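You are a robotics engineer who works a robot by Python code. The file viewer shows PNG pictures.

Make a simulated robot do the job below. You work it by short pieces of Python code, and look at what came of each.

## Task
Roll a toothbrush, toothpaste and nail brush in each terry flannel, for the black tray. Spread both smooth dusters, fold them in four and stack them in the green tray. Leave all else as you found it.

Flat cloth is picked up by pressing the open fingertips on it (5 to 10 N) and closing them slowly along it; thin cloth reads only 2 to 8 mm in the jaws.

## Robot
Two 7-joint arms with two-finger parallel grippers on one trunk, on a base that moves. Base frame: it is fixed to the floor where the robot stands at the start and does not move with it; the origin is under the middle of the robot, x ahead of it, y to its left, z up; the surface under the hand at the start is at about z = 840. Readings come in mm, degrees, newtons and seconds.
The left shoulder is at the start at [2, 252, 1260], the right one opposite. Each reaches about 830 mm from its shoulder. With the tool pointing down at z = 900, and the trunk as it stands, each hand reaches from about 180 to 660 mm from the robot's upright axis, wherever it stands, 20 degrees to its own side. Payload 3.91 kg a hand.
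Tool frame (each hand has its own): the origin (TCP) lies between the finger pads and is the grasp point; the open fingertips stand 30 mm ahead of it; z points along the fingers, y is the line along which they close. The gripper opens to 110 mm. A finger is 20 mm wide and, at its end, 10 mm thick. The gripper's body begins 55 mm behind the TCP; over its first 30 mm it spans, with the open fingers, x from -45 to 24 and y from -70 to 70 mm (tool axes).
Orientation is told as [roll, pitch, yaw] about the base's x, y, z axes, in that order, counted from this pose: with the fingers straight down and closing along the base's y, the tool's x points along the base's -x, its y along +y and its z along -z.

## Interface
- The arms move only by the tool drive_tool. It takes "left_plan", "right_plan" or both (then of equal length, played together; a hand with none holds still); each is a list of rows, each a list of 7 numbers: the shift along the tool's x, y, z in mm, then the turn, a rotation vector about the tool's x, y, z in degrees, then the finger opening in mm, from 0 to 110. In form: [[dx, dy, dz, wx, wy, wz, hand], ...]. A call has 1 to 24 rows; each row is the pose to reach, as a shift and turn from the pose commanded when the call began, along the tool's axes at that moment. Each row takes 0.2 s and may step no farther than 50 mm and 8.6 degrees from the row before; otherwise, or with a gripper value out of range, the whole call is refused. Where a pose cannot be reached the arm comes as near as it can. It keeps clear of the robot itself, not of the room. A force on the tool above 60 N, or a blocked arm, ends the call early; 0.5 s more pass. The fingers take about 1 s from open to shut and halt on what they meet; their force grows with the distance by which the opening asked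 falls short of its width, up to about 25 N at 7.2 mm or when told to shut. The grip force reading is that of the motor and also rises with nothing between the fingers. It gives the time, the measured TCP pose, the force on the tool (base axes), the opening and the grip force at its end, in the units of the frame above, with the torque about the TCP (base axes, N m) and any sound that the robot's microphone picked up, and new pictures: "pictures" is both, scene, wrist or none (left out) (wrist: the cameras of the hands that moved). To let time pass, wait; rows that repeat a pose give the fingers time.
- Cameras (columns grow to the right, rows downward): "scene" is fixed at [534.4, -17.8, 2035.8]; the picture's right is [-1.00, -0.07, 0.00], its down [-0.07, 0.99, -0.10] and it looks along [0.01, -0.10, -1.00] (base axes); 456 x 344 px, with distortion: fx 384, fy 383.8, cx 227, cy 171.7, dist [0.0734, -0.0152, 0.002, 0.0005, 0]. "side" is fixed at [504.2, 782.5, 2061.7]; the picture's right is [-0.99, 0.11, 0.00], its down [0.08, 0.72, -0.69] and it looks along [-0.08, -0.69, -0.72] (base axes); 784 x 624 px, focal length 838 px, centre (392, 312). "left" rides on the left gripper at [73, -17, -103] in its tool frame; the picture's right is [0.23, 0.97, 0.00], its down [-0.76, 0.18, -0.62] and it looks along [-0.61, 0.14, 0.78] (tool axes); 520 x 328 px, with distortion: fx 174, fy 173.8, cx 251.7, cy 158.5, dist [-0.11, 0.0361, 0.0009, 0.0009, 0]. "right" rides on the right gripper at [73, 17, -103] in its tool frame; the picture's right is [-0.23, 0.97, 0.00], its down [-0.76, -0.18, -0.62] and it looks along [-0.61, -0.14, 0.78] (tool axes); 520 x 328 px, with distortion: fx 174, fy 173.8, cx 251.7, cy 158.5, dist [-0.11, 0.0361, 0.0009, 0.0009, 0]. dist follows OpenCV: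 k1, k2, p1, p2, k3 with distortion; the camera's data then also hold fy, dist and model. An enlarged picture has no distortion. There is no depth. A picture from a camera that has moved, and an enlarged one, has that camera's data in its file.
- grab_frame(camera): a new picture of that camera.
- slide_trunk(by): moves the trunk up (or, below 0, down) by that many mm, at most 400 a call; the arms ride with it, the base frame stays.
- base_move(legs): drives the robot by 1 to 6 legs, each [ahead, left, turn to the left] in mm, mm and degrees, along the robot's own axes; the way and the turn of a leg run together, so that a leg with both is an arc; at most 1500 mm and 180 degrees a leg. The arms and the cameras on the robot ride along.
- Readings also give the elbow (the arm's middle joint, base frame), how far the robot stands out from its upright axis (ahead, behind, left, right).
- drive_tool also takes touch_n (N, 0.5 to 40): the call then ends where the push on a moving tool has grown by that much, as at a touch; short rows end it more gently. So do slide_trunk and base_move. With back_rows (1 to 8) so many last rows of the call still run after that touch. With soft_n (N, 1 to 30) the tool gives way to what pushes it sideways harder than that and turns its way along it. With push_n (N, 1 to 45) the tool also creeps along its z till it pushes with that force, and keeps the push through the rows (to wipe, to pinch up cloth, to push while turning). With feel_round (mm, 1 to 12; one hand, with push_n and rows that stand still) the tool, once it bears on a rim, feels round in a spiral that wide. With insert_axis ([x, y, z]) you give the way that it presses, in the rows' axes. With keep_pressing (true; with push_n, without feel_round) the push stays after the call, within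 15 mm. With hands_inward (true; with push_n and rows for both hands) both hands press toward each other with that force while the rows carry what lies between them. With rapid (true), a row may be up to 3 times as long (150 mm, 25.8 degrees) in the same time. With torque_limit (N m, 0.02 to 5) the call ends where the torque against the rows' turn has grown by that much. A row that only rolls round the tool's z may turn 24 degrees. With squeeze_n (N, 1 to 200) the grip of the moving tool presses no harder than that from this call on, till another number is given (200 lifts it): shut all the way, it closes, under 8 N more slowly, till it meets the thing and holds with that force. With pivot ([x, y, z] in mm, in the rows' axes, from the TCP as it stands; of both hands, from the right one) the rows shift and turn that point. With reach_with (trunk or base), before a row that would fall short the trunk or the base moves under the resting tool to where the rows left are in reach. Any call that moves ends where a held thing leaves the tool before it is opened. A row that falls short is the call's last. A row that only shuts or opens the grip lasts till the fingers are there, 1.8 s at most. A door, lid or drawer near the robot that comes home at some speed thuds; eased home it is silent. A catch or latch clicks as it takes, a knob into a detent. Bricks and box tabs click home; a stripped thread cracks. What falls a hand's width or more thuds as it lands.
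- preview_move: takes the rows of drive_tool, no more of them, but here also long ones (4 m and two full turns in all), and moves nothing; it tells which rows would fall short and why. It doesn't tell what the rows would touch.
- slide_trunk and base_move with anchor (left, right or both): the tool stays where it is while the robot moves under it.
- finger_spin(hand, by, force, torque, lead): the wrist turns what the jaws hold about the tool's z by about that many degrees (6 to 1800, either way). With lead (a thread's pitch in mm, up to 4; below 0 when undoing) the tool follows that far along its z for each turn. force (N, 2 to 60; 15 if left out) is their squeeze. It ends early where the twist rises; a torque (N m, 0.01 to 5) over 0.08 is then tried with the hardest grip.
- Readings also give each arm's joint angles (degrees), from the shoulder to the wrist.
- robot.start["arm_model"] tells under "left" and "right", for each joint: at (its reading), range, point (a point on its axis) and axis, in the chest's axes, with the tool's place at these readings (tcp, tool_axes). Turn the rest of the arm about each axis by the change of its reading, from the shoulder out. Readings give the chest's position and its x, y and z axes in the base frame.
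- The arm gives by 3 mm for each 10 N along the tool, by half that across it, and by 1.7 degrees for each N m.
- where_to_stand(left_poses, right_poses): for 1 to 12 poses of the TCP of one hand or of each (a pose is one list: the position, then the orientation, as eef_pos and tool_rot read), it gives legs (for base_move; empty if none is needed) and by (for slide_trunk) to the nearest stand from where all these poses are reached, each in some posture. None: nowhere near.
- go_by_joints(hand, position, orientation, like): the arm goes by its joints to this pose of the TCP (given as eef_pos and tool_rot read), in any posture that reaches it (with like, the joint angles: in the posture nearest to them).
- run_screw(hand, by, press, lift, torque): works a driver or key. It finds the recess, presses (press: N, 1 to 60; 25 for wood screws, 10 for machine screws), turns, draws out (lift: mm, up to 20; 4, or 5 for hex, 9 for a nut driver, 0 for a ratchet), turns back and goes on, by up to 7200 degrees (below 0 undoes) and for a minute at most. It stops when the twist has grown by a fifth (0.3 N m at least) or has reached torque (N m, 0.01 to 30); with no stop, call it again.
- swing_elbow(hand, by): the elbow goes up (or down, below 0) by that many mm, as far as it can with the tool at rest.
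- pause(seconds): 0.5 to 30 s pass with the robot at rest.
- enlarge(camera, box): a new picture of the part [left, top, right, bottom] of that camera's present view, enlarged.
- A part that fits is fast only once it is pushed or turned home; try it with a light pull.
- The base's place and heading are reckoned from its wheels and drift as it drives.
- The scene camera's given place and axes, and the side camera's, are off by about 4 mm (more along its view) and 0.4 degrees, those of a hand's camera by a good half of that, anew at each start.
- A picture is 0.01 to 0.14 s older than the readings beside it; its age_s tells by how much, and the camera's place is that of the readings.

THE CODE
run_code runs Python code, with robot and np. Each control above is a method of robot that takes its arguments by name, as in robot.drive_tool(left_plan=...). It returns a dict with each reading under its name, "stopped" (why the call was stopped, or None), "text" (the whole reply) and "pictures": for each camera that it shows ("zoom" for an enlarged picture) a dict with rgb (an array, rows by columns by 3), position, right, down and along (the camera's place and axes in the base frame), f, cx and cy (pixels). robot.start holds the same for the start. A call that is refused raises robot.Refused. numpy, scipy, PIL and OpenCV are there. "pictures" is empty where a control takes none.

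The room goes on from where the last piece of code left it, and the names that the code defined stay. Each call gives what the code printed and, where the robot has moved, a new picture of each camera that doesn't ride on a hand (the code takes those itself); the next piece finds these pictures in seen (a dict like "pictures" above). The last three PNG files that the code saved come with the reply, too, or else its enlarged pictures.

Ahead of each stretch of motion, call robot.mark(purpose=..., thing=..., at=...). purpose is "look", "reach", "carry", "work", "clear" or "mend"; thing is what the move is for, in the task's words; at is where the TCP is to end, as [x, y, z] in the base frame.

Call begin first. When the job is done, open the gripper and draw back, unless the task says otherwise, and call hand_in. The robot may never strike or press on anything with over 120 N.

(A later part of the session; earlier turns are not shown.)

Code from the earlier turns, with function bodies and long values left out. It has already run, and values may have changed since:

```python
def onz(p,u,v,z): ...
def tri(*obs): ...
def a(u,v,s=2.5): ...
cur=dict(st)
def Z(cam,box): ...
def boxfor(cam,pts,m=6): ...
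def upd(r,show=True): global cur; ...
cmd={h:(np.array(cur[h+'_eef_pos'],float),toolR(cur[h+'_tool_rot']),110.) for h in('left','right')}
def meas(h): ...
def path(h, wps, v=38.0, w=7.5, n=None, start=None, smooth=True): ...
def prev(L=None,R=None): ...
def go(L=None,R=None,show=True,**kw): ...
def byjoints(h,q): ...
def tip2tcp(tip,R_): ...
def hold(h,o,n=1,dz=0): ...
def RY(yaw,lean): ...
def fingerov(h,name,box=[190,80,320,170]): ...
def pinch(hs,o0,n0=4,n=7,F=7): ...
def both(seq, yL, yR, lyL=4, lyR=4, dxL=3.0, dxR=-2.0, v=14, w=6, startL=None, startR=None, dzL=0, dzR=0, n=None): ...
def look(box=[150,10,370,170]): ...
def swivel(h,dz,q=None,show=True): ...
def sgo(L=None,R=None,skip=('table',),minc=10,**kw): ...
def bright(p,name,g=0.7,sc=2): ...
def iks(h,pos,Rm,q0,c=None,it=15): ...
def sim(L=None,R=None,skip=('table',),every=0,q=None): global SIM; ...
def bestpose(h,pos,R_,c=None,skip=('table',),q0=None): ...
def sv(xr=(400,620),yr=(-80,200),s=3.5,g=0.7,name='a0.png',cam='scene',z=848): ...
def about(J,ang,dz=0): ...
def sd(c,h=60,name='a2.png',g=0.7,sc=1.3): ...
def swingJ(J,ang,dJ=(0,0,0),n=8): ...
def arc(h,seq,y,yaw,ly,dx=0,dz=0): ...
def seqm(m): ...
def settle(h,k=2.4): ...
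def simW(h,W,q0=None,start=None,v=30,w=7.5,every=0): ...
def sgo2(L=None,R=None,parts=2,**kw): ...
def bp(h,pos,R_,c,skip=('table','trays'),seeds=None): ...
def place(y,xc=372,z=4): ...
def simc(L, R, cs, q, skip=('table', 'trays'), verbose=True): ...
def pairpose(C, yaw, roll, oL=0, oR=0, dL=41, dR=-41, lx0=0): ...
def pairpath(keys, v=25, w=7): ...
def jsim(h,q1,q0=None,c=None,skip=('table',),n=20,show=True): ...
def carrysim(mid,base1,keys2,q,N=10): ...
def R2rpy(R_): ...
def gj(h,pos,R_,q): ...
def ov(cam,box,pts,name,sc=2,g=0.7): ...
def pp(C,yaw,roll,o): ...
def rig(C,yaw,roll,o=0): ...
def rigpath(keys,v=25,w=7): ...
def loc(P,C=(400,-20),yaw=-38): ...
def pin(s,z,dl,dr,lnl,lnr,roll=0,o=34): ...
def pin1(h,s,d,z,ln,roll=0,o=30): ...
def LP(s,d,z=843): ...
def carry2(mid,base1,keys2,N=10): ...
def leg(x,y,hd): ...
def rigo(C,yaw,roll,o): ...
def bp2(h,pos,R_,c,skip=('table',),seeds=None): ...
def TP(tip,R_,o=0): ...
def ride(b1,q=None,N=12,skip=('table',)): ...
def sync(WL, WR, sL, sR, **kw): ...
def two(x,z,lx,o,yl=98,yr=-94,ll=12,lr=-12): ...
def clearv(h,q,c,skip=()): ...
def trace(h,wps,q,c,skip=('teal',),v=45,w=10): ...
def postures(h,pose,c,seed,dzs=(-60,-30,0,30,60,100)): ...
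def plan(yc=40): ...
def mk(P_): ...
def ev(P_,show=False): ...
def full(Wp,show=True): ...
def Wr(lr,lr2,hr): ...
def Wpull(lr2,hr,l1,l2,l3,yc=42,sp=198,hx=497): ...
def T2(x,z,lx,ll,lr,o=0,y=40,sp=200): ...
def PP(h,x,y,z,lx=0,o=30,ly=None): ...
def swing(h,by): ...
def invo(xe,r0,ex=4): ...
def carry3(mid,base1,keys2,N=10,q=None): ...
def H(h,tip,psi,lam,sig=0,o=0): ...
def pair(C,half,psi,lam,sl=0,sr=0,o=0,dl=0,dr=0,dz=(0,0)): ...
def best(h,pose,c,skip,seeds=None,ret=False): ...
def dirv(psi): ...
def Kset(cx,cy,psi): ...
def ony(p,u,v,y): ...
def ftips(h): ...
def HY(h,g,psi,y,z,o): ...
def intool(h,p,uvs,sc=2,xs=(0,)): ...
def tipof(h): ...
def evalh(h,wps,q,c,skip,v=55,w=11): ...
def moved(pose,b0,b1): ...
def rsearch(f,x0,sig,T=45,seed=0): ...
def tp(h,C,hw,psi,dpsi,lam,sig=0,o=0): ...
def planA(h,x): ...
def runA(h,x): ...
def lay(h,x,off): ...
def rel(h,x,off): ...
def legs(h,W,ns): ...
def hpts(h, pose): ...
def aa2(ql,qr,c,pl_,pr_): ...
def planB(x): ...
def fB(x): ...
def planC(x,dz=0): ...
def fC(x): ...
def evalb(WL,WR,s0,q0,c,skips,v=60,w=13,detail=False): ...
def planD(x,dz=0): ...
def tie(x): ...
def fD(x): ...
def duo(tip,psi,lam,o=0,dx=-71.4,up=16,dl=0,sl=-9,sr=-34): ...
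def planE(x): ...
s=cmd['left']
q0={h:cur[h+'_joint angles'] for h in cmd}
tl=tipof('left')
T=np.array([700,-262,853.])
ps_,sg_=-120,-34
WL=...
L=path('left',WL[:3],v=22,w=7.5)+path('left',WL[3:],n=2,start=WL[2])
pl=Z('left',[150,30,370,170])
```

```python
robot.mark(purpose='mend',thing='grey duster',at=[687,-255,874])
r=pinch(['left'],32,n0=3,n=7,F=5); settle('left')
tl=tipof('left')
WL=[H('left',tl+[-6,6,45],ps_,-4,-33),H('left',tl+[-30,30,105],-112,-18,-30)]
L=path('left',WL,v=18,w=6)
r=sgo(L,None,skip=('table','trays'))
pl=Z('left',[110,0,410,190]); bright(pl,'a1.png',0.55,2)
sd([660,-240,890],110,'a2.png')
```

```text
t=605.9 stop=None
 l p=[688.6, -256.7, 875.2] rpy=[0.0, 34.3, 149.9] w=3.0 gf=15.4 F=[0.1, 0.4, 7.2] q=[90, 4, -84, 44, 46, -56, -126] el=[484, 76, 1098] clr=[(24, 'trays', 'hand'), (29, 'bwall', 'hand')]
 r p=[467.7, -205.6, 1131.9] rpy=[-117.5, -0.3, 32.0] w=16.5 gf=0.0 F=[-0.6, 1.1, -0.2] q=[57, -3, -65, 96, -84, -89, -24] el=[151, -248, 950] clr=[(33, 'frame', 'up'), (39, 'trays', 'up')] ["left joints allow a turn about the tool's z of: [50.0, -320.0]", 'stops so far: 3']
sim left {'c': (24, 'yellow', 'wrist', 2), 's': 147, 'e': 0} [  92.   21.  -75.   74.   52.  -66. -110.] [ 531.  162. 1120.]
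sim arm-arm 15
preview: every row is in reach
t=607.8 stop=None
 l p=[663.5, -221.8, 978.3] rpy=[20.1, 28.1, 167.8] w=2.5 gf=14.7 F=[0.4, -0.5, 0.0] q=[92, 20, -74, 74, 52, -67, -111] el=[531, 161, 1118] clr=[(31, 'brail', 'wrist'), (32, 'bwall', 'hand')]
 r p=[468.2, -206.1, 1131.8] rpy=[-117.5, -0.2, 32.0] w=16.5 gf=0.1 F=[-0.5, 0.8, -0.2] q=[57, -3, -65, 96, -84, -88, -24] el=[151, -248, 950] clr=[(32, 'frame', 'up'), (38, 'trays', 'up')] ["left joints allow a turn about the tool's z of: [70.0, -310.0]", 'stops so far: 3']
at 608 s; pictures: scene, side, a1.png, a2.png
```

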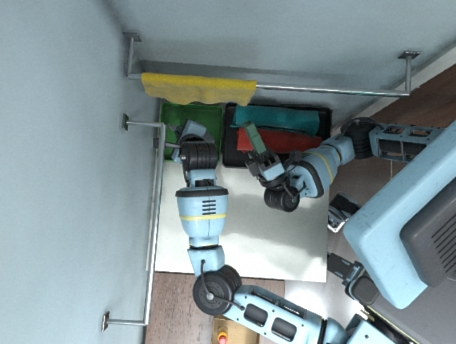

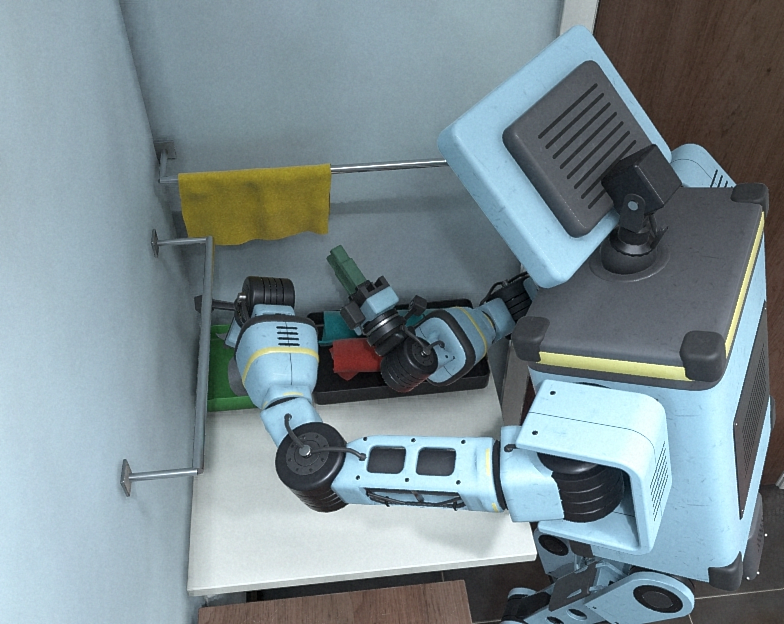

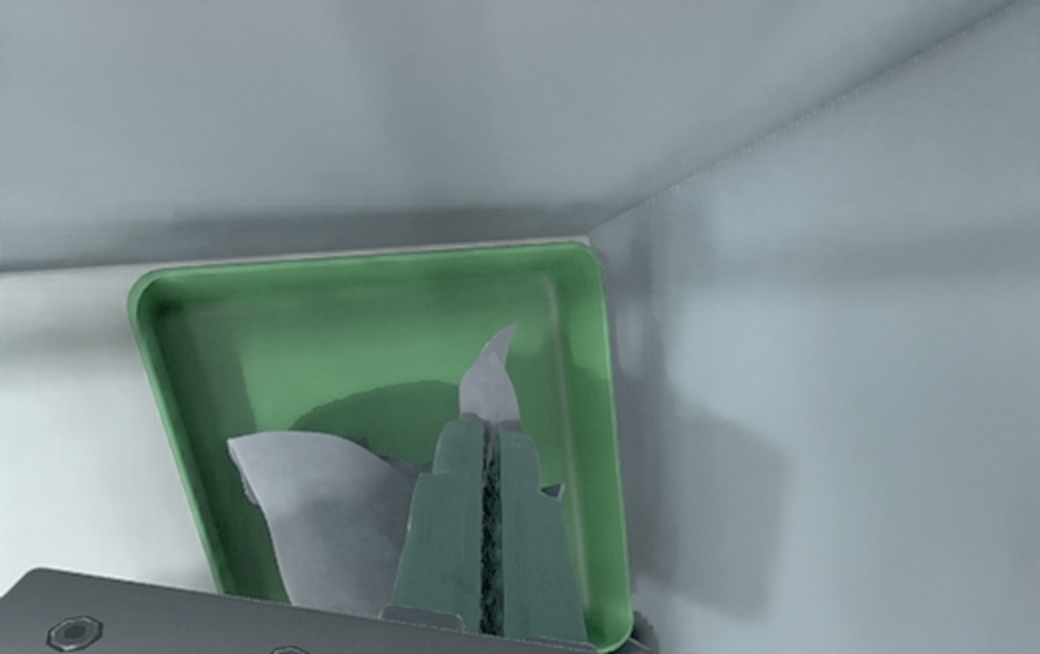

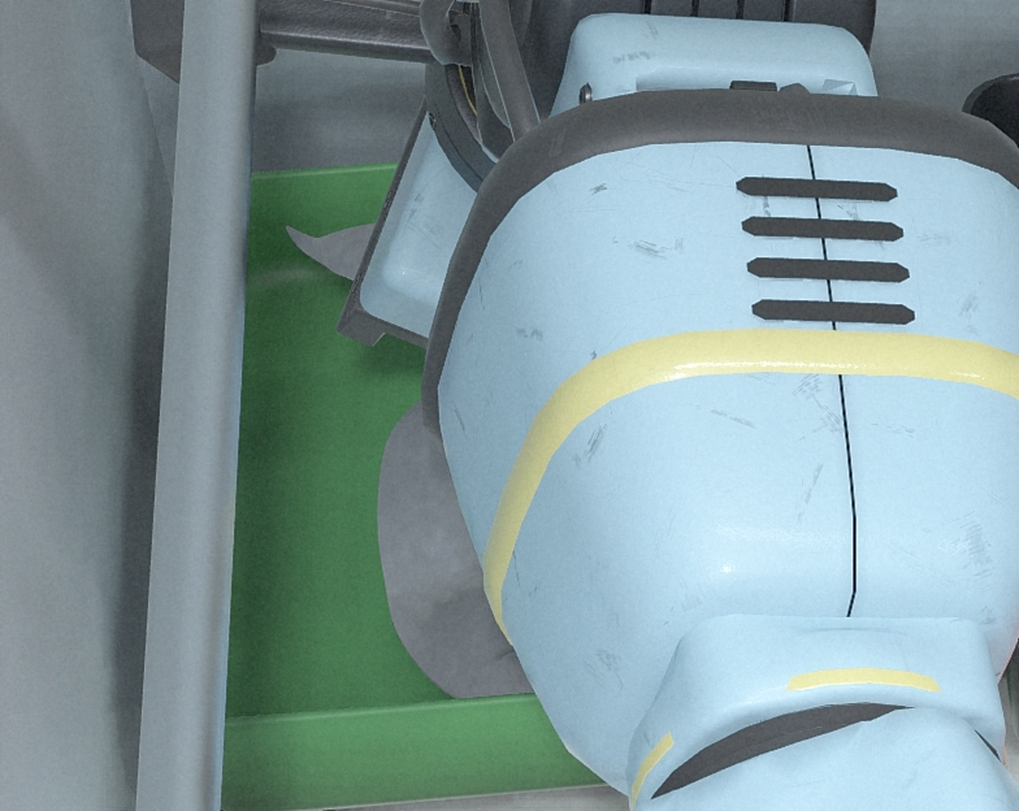

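```python
q0={h:cur[h+'_joint angles'] for h in cmd}
WL=[H('left',[635,-205,1005],-102,-34,-20)]
o,q=evalb(WL,[cmd['right']],cmd,q0,None,('table','trays'),v=20,w=6,detail=True)
L=path('left',WL,v=20,w=6)
robot.mark(purpose='mend',thing='grey duster',at=[625,-190,1085])
r=sgo(L,None,skip=('table','trays'))
r=robot.slide_trunk(by=53,anchor='right'); upd(r)
for h in cmd: cmd[h]=meas(h)+(cmd[h][2],)
print(cur['chest position'],cur['trunk travel left (down, up)'])
pl=Z('left',[110,0,410,190]); bright(pl,'a1.png',0.55,2)
pr=Z('right',[0,0,520,328]); bright(pr,'a0.png',0.55,2)
sd([630,-210,950],130,'a2.png')
```

```text
0 (20, 'brail wrist') (37, 'frame up') 84 [88, 31, -65, 91, 60, -67, -98] [57, -3, -65, 96, -84, -89, -24] [151, -248, 950]
sim left {'c': (15, 'brail', 'wrist', 3), 's': 193, 'e': 0} [ 88.  31. -65.  91.  60. -67. -98.] [ 541.  222. 1111.]
sim arm-arm 58
preview: every row is in reach
t=609.6 stop=None
 l p=[629.6, -187.5, 1029.3] rpy=[35.4, 16.0, 179.5] w=2.5 gf=14.4 F=[-0.3, -0.6, 0.0] q=[89, 31, -66, 90, 61, -67, -98] el=[542, 222, 1115] clr=[(13, 'brail', 'wrist'), (47, 'bwall', 'hand')]
 r p=[468.2, -206.2, 1131.5] rpy=[-117.4, -0.2, 32.0] w=16.5 gf=0.0 F=[-0.6, 0.9, 0.0] q=[56, -3, -65, 96, -84, -89, -24] el=[150, -248, 951] clr=[(32, 'frame', 'up'), (39, 'trays', 'up')] ["left joints allow a turn about the tool's z of: [80.0, -310.0]", 'stops so far: 3']
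t=611.2 stop=None
 l p=[629.7, -187.6, 1081.4] rpy=[35.3, 16.1, 179.3] w=2.5 gf=14.2 F=[0.3, -0.3, 0.0] q=[76, 25, -60, 79, 60, -68, -107] el=[502, 211, 1160] clr=[(0, 'brail', 'hand'), (47, 'bwall', 'hand')]
 r p=[468.3, -206.4, 1130.9] rpy=[-117.4, -0.2, 32.0] w=16.5 gf=0.1 F=[-0.4, 0.8, -0.1] q=[47, -2, -68, 84, -82, -90, -11] el=[124, -234, 1012] clr=[(46, 'frame', 'up'), (64, 'rwall', 'up')] ['stops so far: 3']
[36.1, 74.1, 1261.8] [-513.0, 1.0]
at 611 s; pictures: scene, side, a1.png, a0.png, a2.png
```

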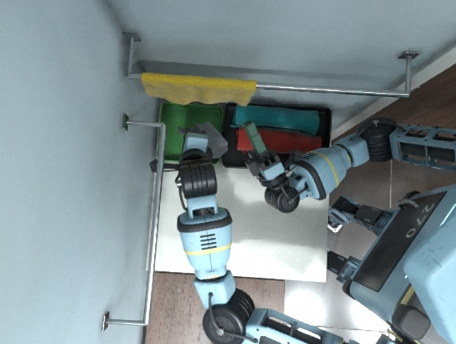

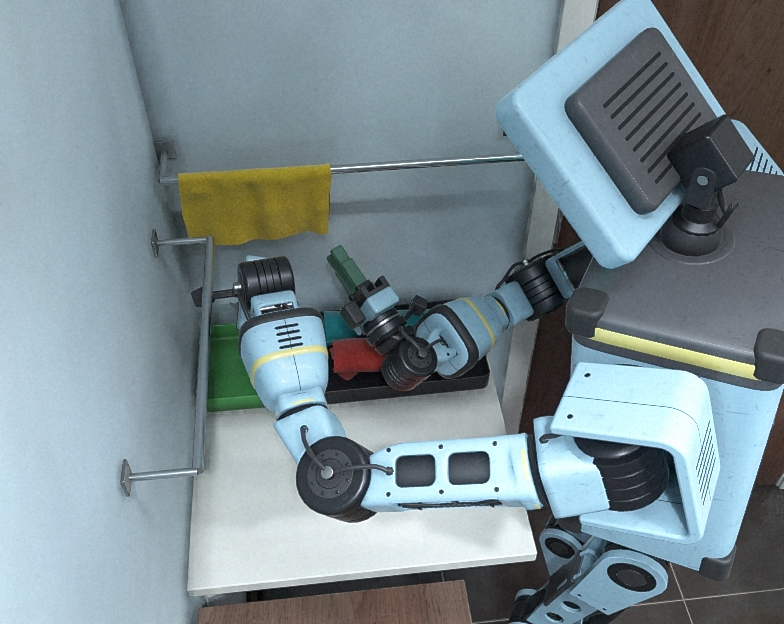

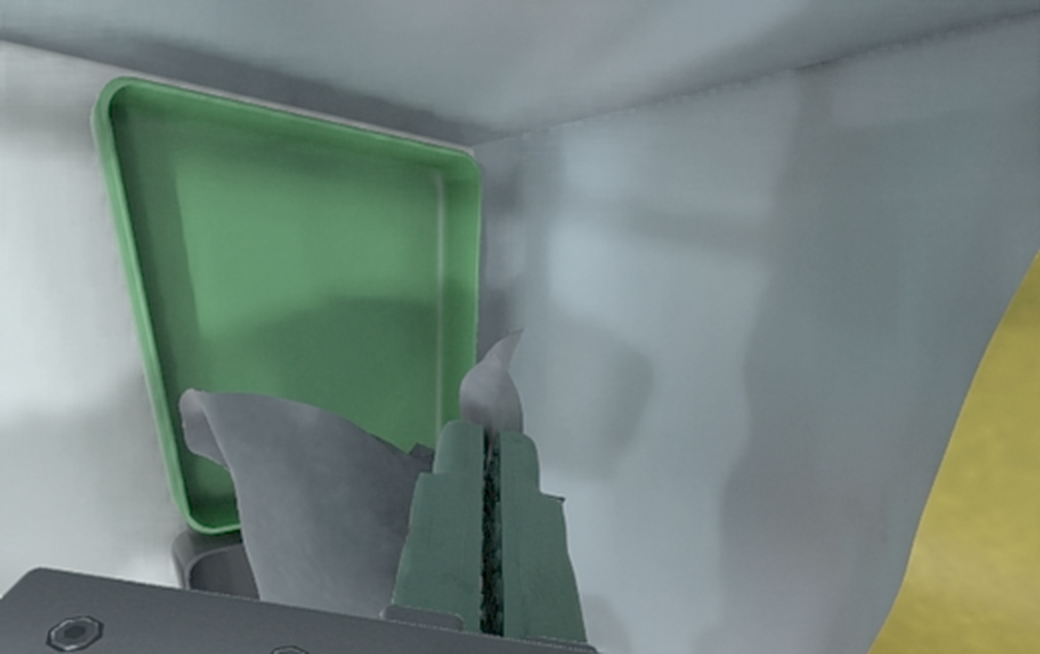

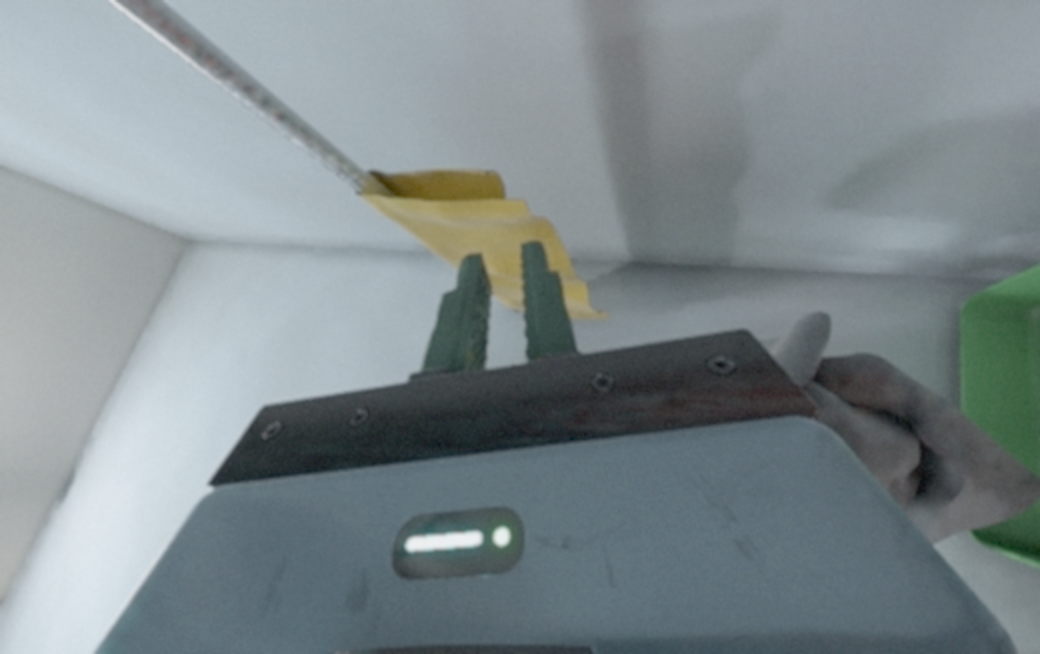

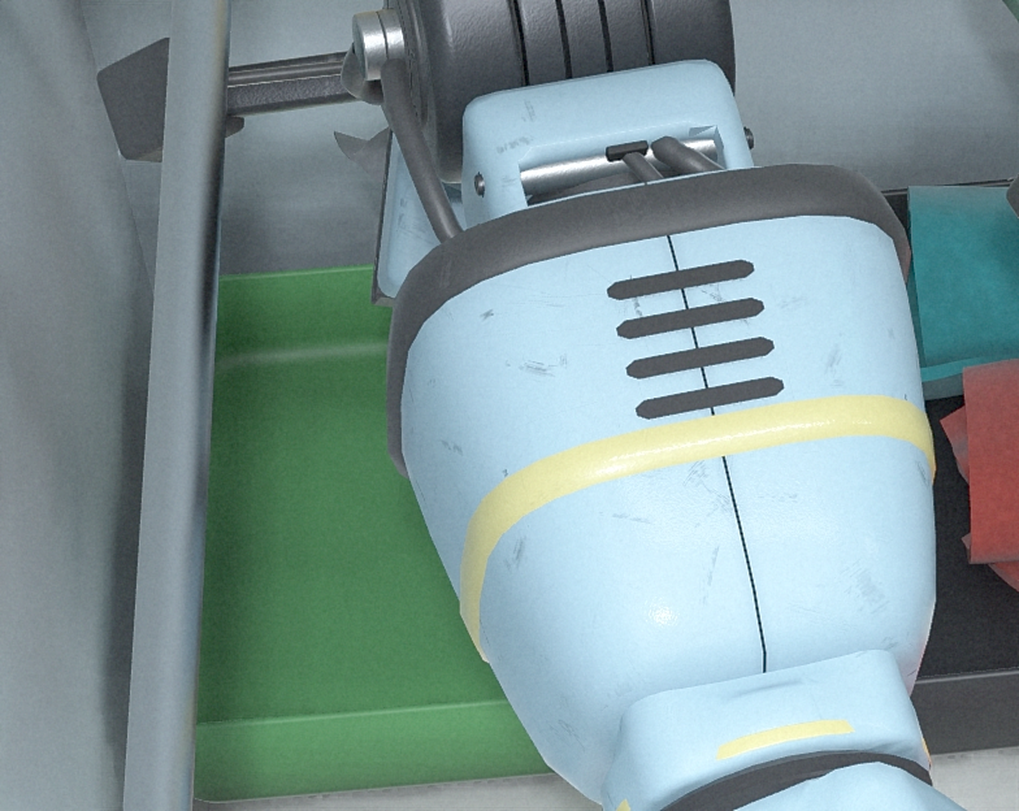

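```python
q0={h:cur[h+'_joint angles'] for h in cmd}
WL=[H('left',[600,-150,1040],-102,-32,-20),H('left',[525,0,1020],-100,-16,-20),H('left',[545,10,965],-100,-8,-24),H('left',[610,10,885],-100,-2,-28),H('left',[645,8,851],-100,0,-30),H('left',[645,8,852],-100,0,-30,34),H('left',[625,10,890],-100,0,-26,34)]
o,q=evalb(WL,[cmd['right']]*len(WL),cmd,q0,None,('table','trays','yellow'),v=25,w=6,detail=True)
```

```text
0 (20, 'brail hand') (51, 'frame up') 75 [71, 34, -60, 96, 57, -70, -99] [47, -2, -68, 83, -82, -90, -11] [124, -234, 1012]
1 (40, 'brail hand') (51, 'frame up') 52 [67, 52, -63, 126, 56, -88, -87] [47, -2, -68, 83, -82, -90, -11] [124, -234, 1012]
2 (54, 'err') (51, 'frame up') 44 [65, 49, -70, 122, 46, -89, -89] [47, -2, -68, 83, -82, -90, -11] [124, -234, 1012]
3 (54, 'err') (51, 'frame up') 50 [62, 45, -75, 105, 36, -80, -96] [47, -2, -68, 83, -82, -90, -11] [124, -234, 1012]
4 (54, 'err') (51, 'frame up') 75 [61, 42, -77, 94, 32, -74, -98] [47, -2, -68, 83, -82, -90, -11] [124, -234, 1012]
5 (54, 'err') (51, 'frame up') 84 [61, 42, -77, 95, 32, -74, -99] [47, -2, -68, 83, -82, -90, -11] [124, -234, 1012]
6 (54, 'err') (51, 'frame up') 82 [64, 44, -75, 101, 39, -81, -100] [47, -2, -68, 83, -82, -90, -11] [124, -234, 1012]
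at 611 s; pictures: none, as the robot has not moved
```

```python
L=path('left',WL[:2],v=30,w=6)+path('left',WL[2:5],v=20,w=6,start=WL[1])+path('left',WL[5:6],n=3,start=WL[4])+path('left',WL[6:],n=2,start=WL[5]); print(len(L))
robot.mark(purpose='mend',thing='grey duster',at=[float(v) for v in WL[4][0]])
r=sgo(L,None,skip=('table','trays','yellow'))
pl=Z('left',[110,0,410,190]); bright(pl,'a1.png',0.55,2)
sv((430,730),(-150,170),3,z=846,name='a0.png',g=0.6)
sd([590,0,850],130,'a2.png')
```

```text
24
sim left {'c': (7, 'brail', 'hand', 0), 's': 181, 'e': 0} [  64.   44.  -75.  101.   39.  -81. -100.] [ 489.  331. 1122.]
sim arm-arm 28
Traceback (most recent call last):
  File "code306", line 3, in <module>
    r=sgo(L,None,skip=('table','trays','yellow'))
  File "code39", line 31, in sgo
    if any(w['c'][0]<minc or w['s']<0 or w['e']>3 for w in worst.values()): raise RuntimeError('gate: not moved')
                                                                            ^^^^^^^^^^^^^^^^^^^^^^^^^^^^^^^^^^^^^
RuntimeError: gate: not moved
at 611 s; pictures: none, as the robot has not moved
```

```python
robot.mark(purpose='mend',thing='grey duster',at=[float(v) for v in WL[4][0]])
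r=sgo(L,None,skip=('table','trays','yellow'),minc=5)
pl=Z('left',[110,0,410,190]); bright(pl,'a1.png',0.55,2)
sv((430,730),(-150,170),3,z=846,name='a0.png',g=0.6)
sd([590,0,850],130,'a2.png')
```

```text
sim left {'c': (7, 'brail', 'hand', 0), 's': 181, 'e': 0} [  64.   44.  -75.  101.   39.  -81. -100.] [ 489.  331. 1122.]
sim arm-arm 28
preview: every row is in reach
t=621.7 stop=None
 l p=[611.9, 12.8, 917.6] rpy=[0.1, 26.0, 170.2] w=33.5 gf=0.1 F=[0.4, -0.1, -0.3] q=[63, 44, -74, 101, 39, -81, -100] el=[488, 332, 1121] clr=[(93, 'bwall', 'hand'), (106, 'brail', 'fore')]
 r p=[468.3, -206.3, 1131.6] rpy=[-117.4, -0.2, 32.0] w=16.5 gf=0.1 F=[-0.6, 0.9, -0.2] q=[47, -2, -68, 84, -82, -90, -11] el=[124, -234, 1012] clr=[(46, 'frame', 'up'), (64, 'rwall', 'up')] ["left joints allow a turn about the tool's z of: [80.0, -310.0]", 'stops so far: 3']
at 622 s; pictures: scene, side, a1.png, a0.png, a2.png
```

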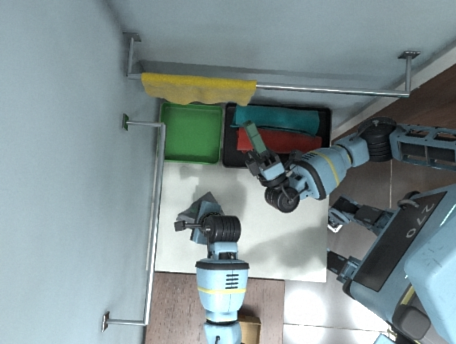

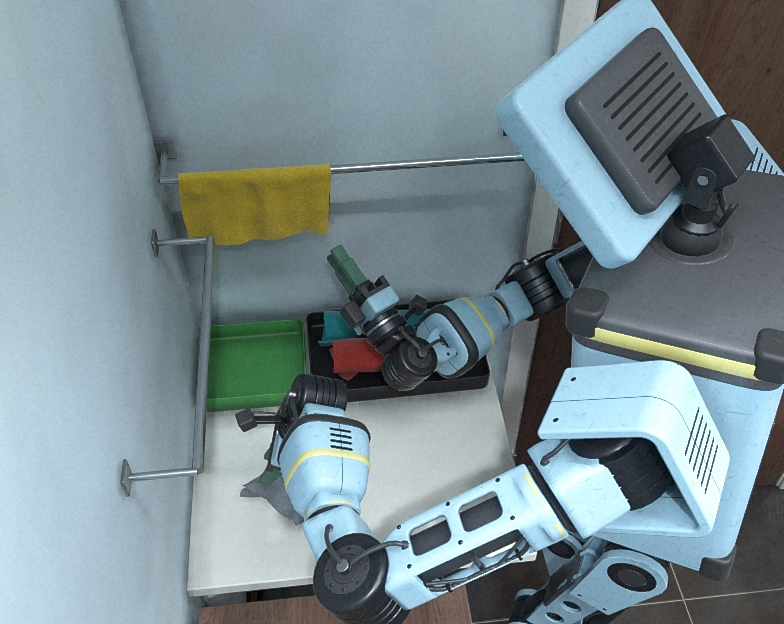

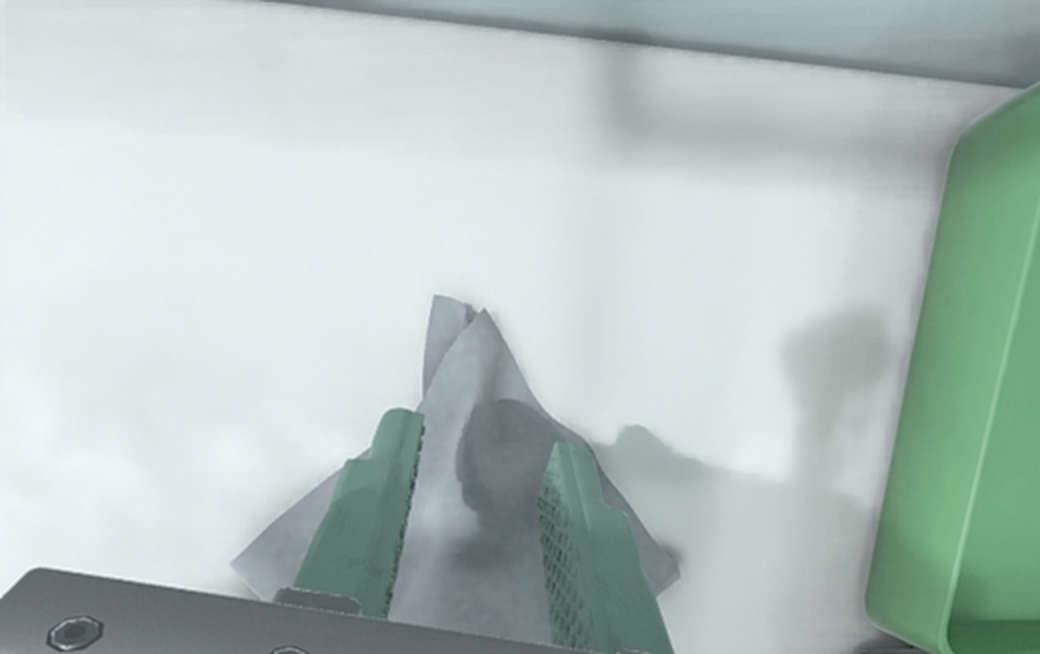

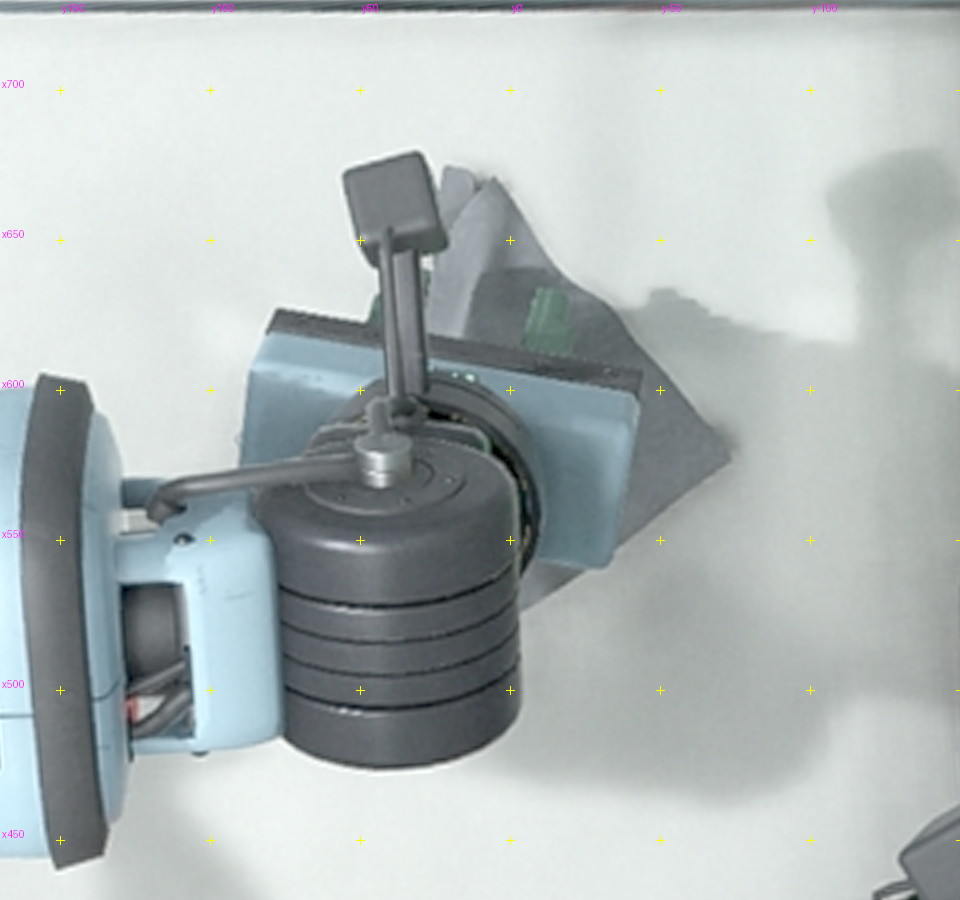

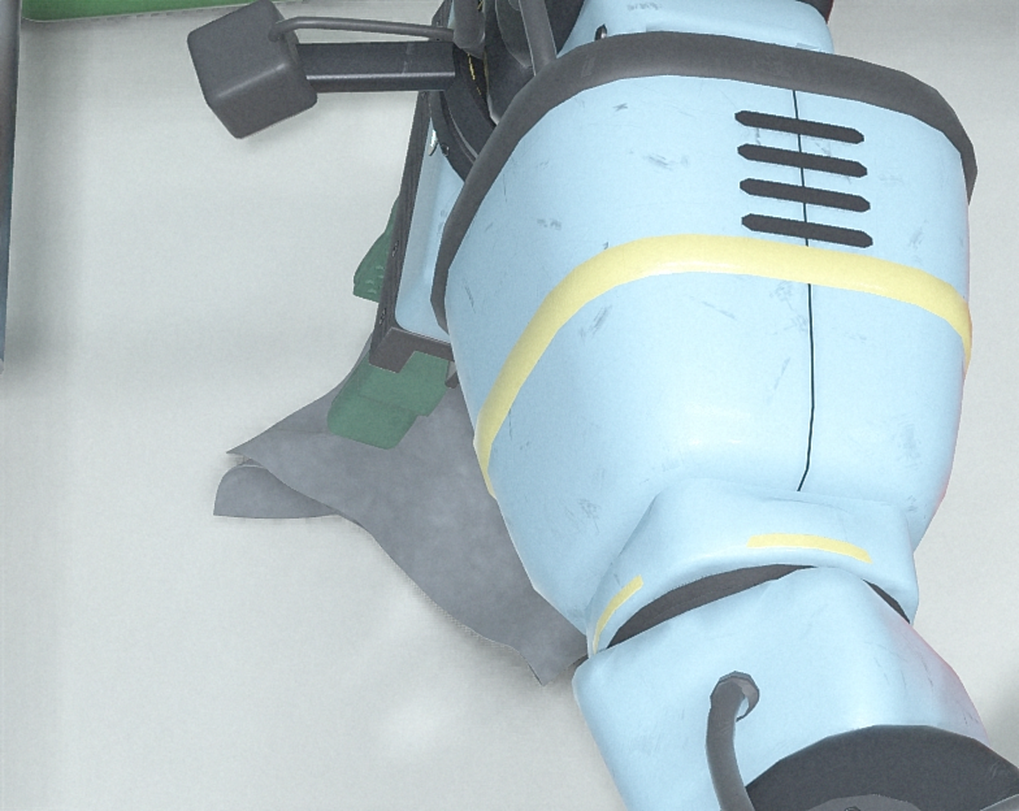

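```python
pl=Z('left',[215,70,285,135]); bright(pl,'a1.png',0.5,2.2)
pS=Z('side',boxfor('side',[[690,45,845],[620,-35,865]])); bright(pS,'a2.png',0.55,1.45)
pC=Z('scene',boxfor('scene',[[690,40,845],[560,-90,845]])); bright(pC,'a0.png',0.55,2.4)
```

```text
at 622 s; pictures: a1.png, a2.png, a0.png
```

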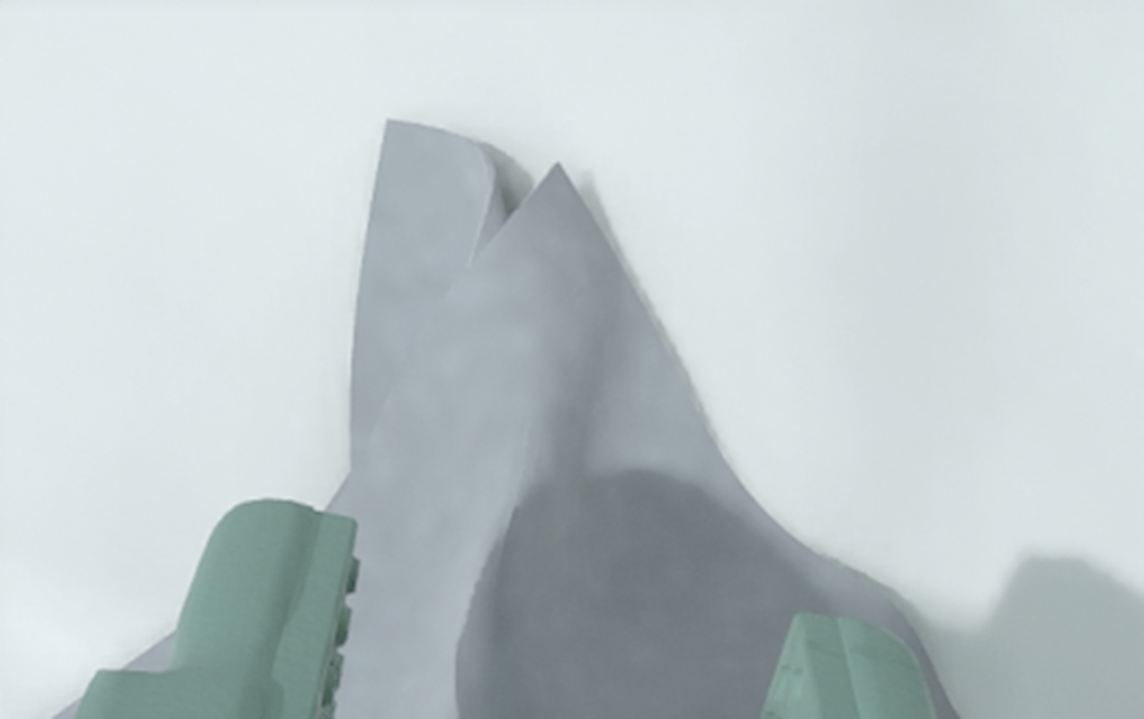

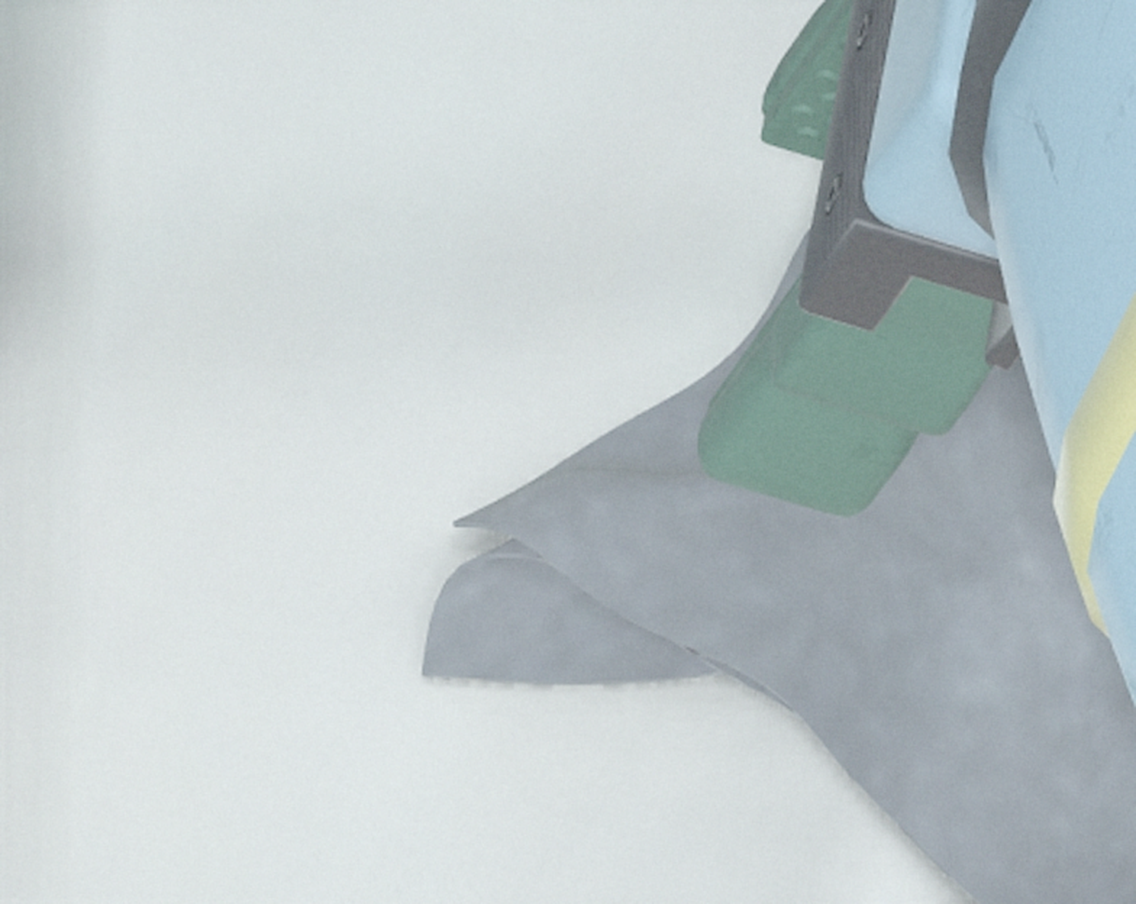

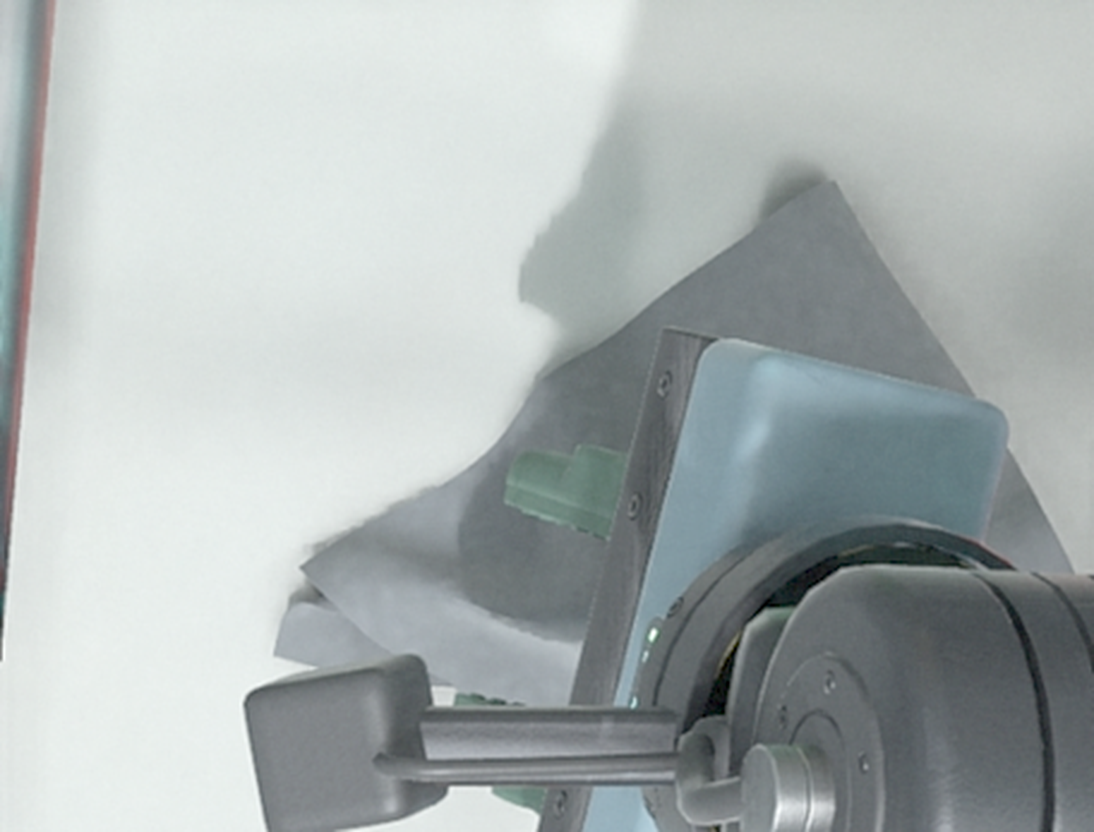

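```python
for nm,uv,z in(('TL',(387,120),843),('TL ridge',(492,170),848),('TR',(558,161),848),('hem',(450,292),849),('cross',(350,470),844),('TL edge',(355,330),843),('side',(720,450),843)): print(nm,onz(pl,*a(*uv,2.2),z).round(1))
print(tri((pl,*a(387,120,2.2)),(pS,*a(423,676,1.45))),tri((pl,*a(558,161,2.2)),(pS,*a(454,523,1.45))))
q0={h:cur[h+'_joint angles'] for h in cmd}
T=np.array([659,14,849.])
WL=[H('left',T+[-6,0,24],-122,0,-8,16),H('left',T,-130,0,0,16),H('left',[487,-35,843],-122,0,0,90)]
o,q=evalb(WL,[cmd['right']]*len(WL),cmd,q0,None,('table','trays','yellow'),v=25,w=6,detail=True)
```

```text
TL [675.6  24.9 843. ]
TL ridge [670.6  14.6 848. ]
TR [671.7   8.1 848. ]
hem [658.9  18.6 849. ]
cross [641.7  28.5 844. ]
TL edge [655.6  28.1 843. ]
side [645.1 -10.2 843. ]
(array([675.4,  25. , 841.2]), [0.6, 0.6]) (array([671.4,   8.1, 846.6]), [0.6, 0.6])
0 (33, 'bwall hand') (51, 'frame up') 101 [69, 41, -74, 80, 64, -77, -141] [47, -2, -68, 83, -82, -90, -11] [124, -234, 1012]
1 (14, 'bwall hand') (51, 'frame up') 168 [70, 34, -75, 66, 70, -80, -157] [47, -2, -68, 83, -82, -90, -11] [124, -234, 1012]
2 (35, 'bwall hand') (51, 'frame up') 15 [64, 33, -79, 96, 62, -85, -118] [47, -2, -68, 83, -82, -90, -11] [124, -234, 1012]
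at 622 s; pictures: none, as the robot has not moved
```

```python
T=np.array([659.5,14.5,850.])
WLs=[H('left',[640,12,885],-112,0,-18,16),H('left',T+[-6,0,24],-122,0,-9,16),H('left',T,-128,0,-4,16)]
def planF(x): return [H('right',[x[0],x[1],x[2]],x[3],x[4],x[5],24),H('right',[x[6],x[7],x[8]],x[9],x[10],x[11],30),H('right',[385,-112,900],x[12],x[13],x[14],30)]
xF0=np.array([450,-190,1070,-48,-88,0, 415,-150,980,-36,-55,0, -25,-28,-4.]); sF=np.array([20,20,20,8,8,8]*2+[8,6,5.])
def fF(x):
    W=planF(x)+[H('right',[440,-90,875],-28,-5,-16,30),H('right',[452,-80,845],-28,0,-18,30)]
    o,q=evalb(WLs+[WLs[-1]]*2,W,cmd,q0,None,('table','trays','yellow'),v=60,w=14); o=np.minimum(o[:,1:],48)
    return o.min(axis=0).sum()+o.mean()-(((x-xF0)/sF)**2).sum()*.4
xF=rsearch(fF,xF0,sF,T=30); print(xF.round())
o,q=evalb(WLs+[H('left',[490,-32,843],-122,0,0,90)]+[H('left',[515,10,880],-28,0,10,30)]*2,planF(xF)+[planF(xF)[-1],H('right',[440,-90,875],-28,-5,-16,30),H('right',[452,-80,845],-28,0,-18,30)],cmd,q0,None,('table','trays','yellow'),v=30,w=8,detail=True)
```

```text
evals 245 score 131.3
[ 444. -182. 1090.  -39.  -85.   -5.  429. -148.  930.  -35.  -73.  -11.
  -26.  -32.  -14.]
0 (54, 'err') (43, 'frame up') 106 [66, 44, -74, 93, 52, -76, -120] [35, 5, -63, 117, -48, -83, -32] [55, -243, 971]
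1 (35, 'bwall hand') (45, 'frame up') 195 [68, 41, -74, 81, 64, -76, -140] [26, 12, -68, 108, -43, -69, -19] [-9, -249, 950]
2 (20, 'bwall hand') (41, 'frame up') 225 [69, 37, -75, 71, 68, -77, -152] [30, 11, -56, 116, 10, -88, -38] [17, -261, 961]
3 (46, 'bwall hand') (41, 'frame up') 79 [63, 33, -78, 96, 62, -86, -118] [30, 11, -56, 116, 10, -88, -38] [17, -261, 961]
4 (52, 'err') (39, 'frame up') 65 [53, 43, -59, 103, 65, -86, -35] [41, -4, -47, 86, 31, -97, -42] [111, -219, 998]
5 (52, 'err') (46, 'j2') 95 [53, 43, -59, 103, 65, -86, -35] [42, -7, -45, 75, 33, -92, -45] [123, -207, 1004]
at 622 s; pictures: none, as the robot has not moved
```

```python
WRs=planF(xF)
robot.mark(purpose='mend',thing='grey duster',at=[float(v) for v in WLs[-1][0]])
L,R=sync(WLs,WRs,cmd['left'],cmd['right'],v=36,w=8.3); print(len(L))
sim(L,R,('table','trays','yellow')); t=prev(L,R); assert t.startswith('every')
r=go(L[:8],R[:8])
if not r['stopped'] and cur['right_elbow'][1]>-275: r=go(L[8:],R[8:])
pl=Z('left',[195,70,305,150]); bright(pl,'a1.png',0.5,2.2)
sd([655,10,850],60,'a2.png')
```

```text
16
sim left {'c': (5, 'bwall', 'hand', 15), 's': 217, 'e': 0.1} [  69.   37.  -75.   71.   68.  -77. -152.] [ 498.  287. 1131.]
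sim right {'c': (37, 'frame', 'up', 15), 's': 51, 'e': 0} [ 30.  11. -56. 116.  10. -88. -39.] [  17. -260.  961.]
sim arm-arm 73
preview: every row is in reach
t=623.8 stop=None
 l p=[641.5, 16.2, 908.2] rpy=[0.1, 12.6, 152.2] w=15.5 gf=0.0 F=[0.1, -0.2, 0.2] q=[67, 43, -73, 86, 59, -76, -132] el=[495, 321, 1135] clr=[(33, 'bwall', 'hand'), (61, 'brail', 'wrist')]
 r p=[409.3, -148.2, 1000.0] rpy=[-78.0, -2.1, 62.0] w=26.5 gf=0.1 F=[-0.3, 0.8, -0.1] q=[29, 10, -67, 113, -45, -75, -23] el=[14, -249, 957] clr=[(47, 'frame', 'up'), (49, 'rwall', 'up')] ["left joints allow a turn about the tool's z of: [40.0, -360.0]", "right joints allow a turn about the tool's z of: [60.0, -230.0]", 'stops so far: 3']
t=625.8 stop=None
 l p=[656.8, 15.3, 880.3] rpy=[0.0, 4.3, 142.2] w=15.5 gf=0.2 F=[0.0, -0.2, 0.3] q=[68, 37, -74, 72, 67, -77, -152] el=[497, 288, 1130] clr=[(7, 'bwall', 'hand'), (60, 'brail', 'fore')]
 r p=[368.6, -112.2, 924.7] rpy=[-32.9, -12.2, 72.2] w=29.5 gf=0.1 F=[-0.7, 0.2, 0.1] q=[31, 12, -57, 116, 10, -88, -38] el=[18, -264, 963] clr=[(33, 'frame', 'up'), (34, 'rwall', 'up')] ["left joints allow a turn about the tool's z of: [20.0, -360.0]", "right joints allow a turn about the tool's z of: [50.0, -240.0]", 'stops so far: 3']
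at 626 s; pictures: scene, side, a1.png, a2.png
```

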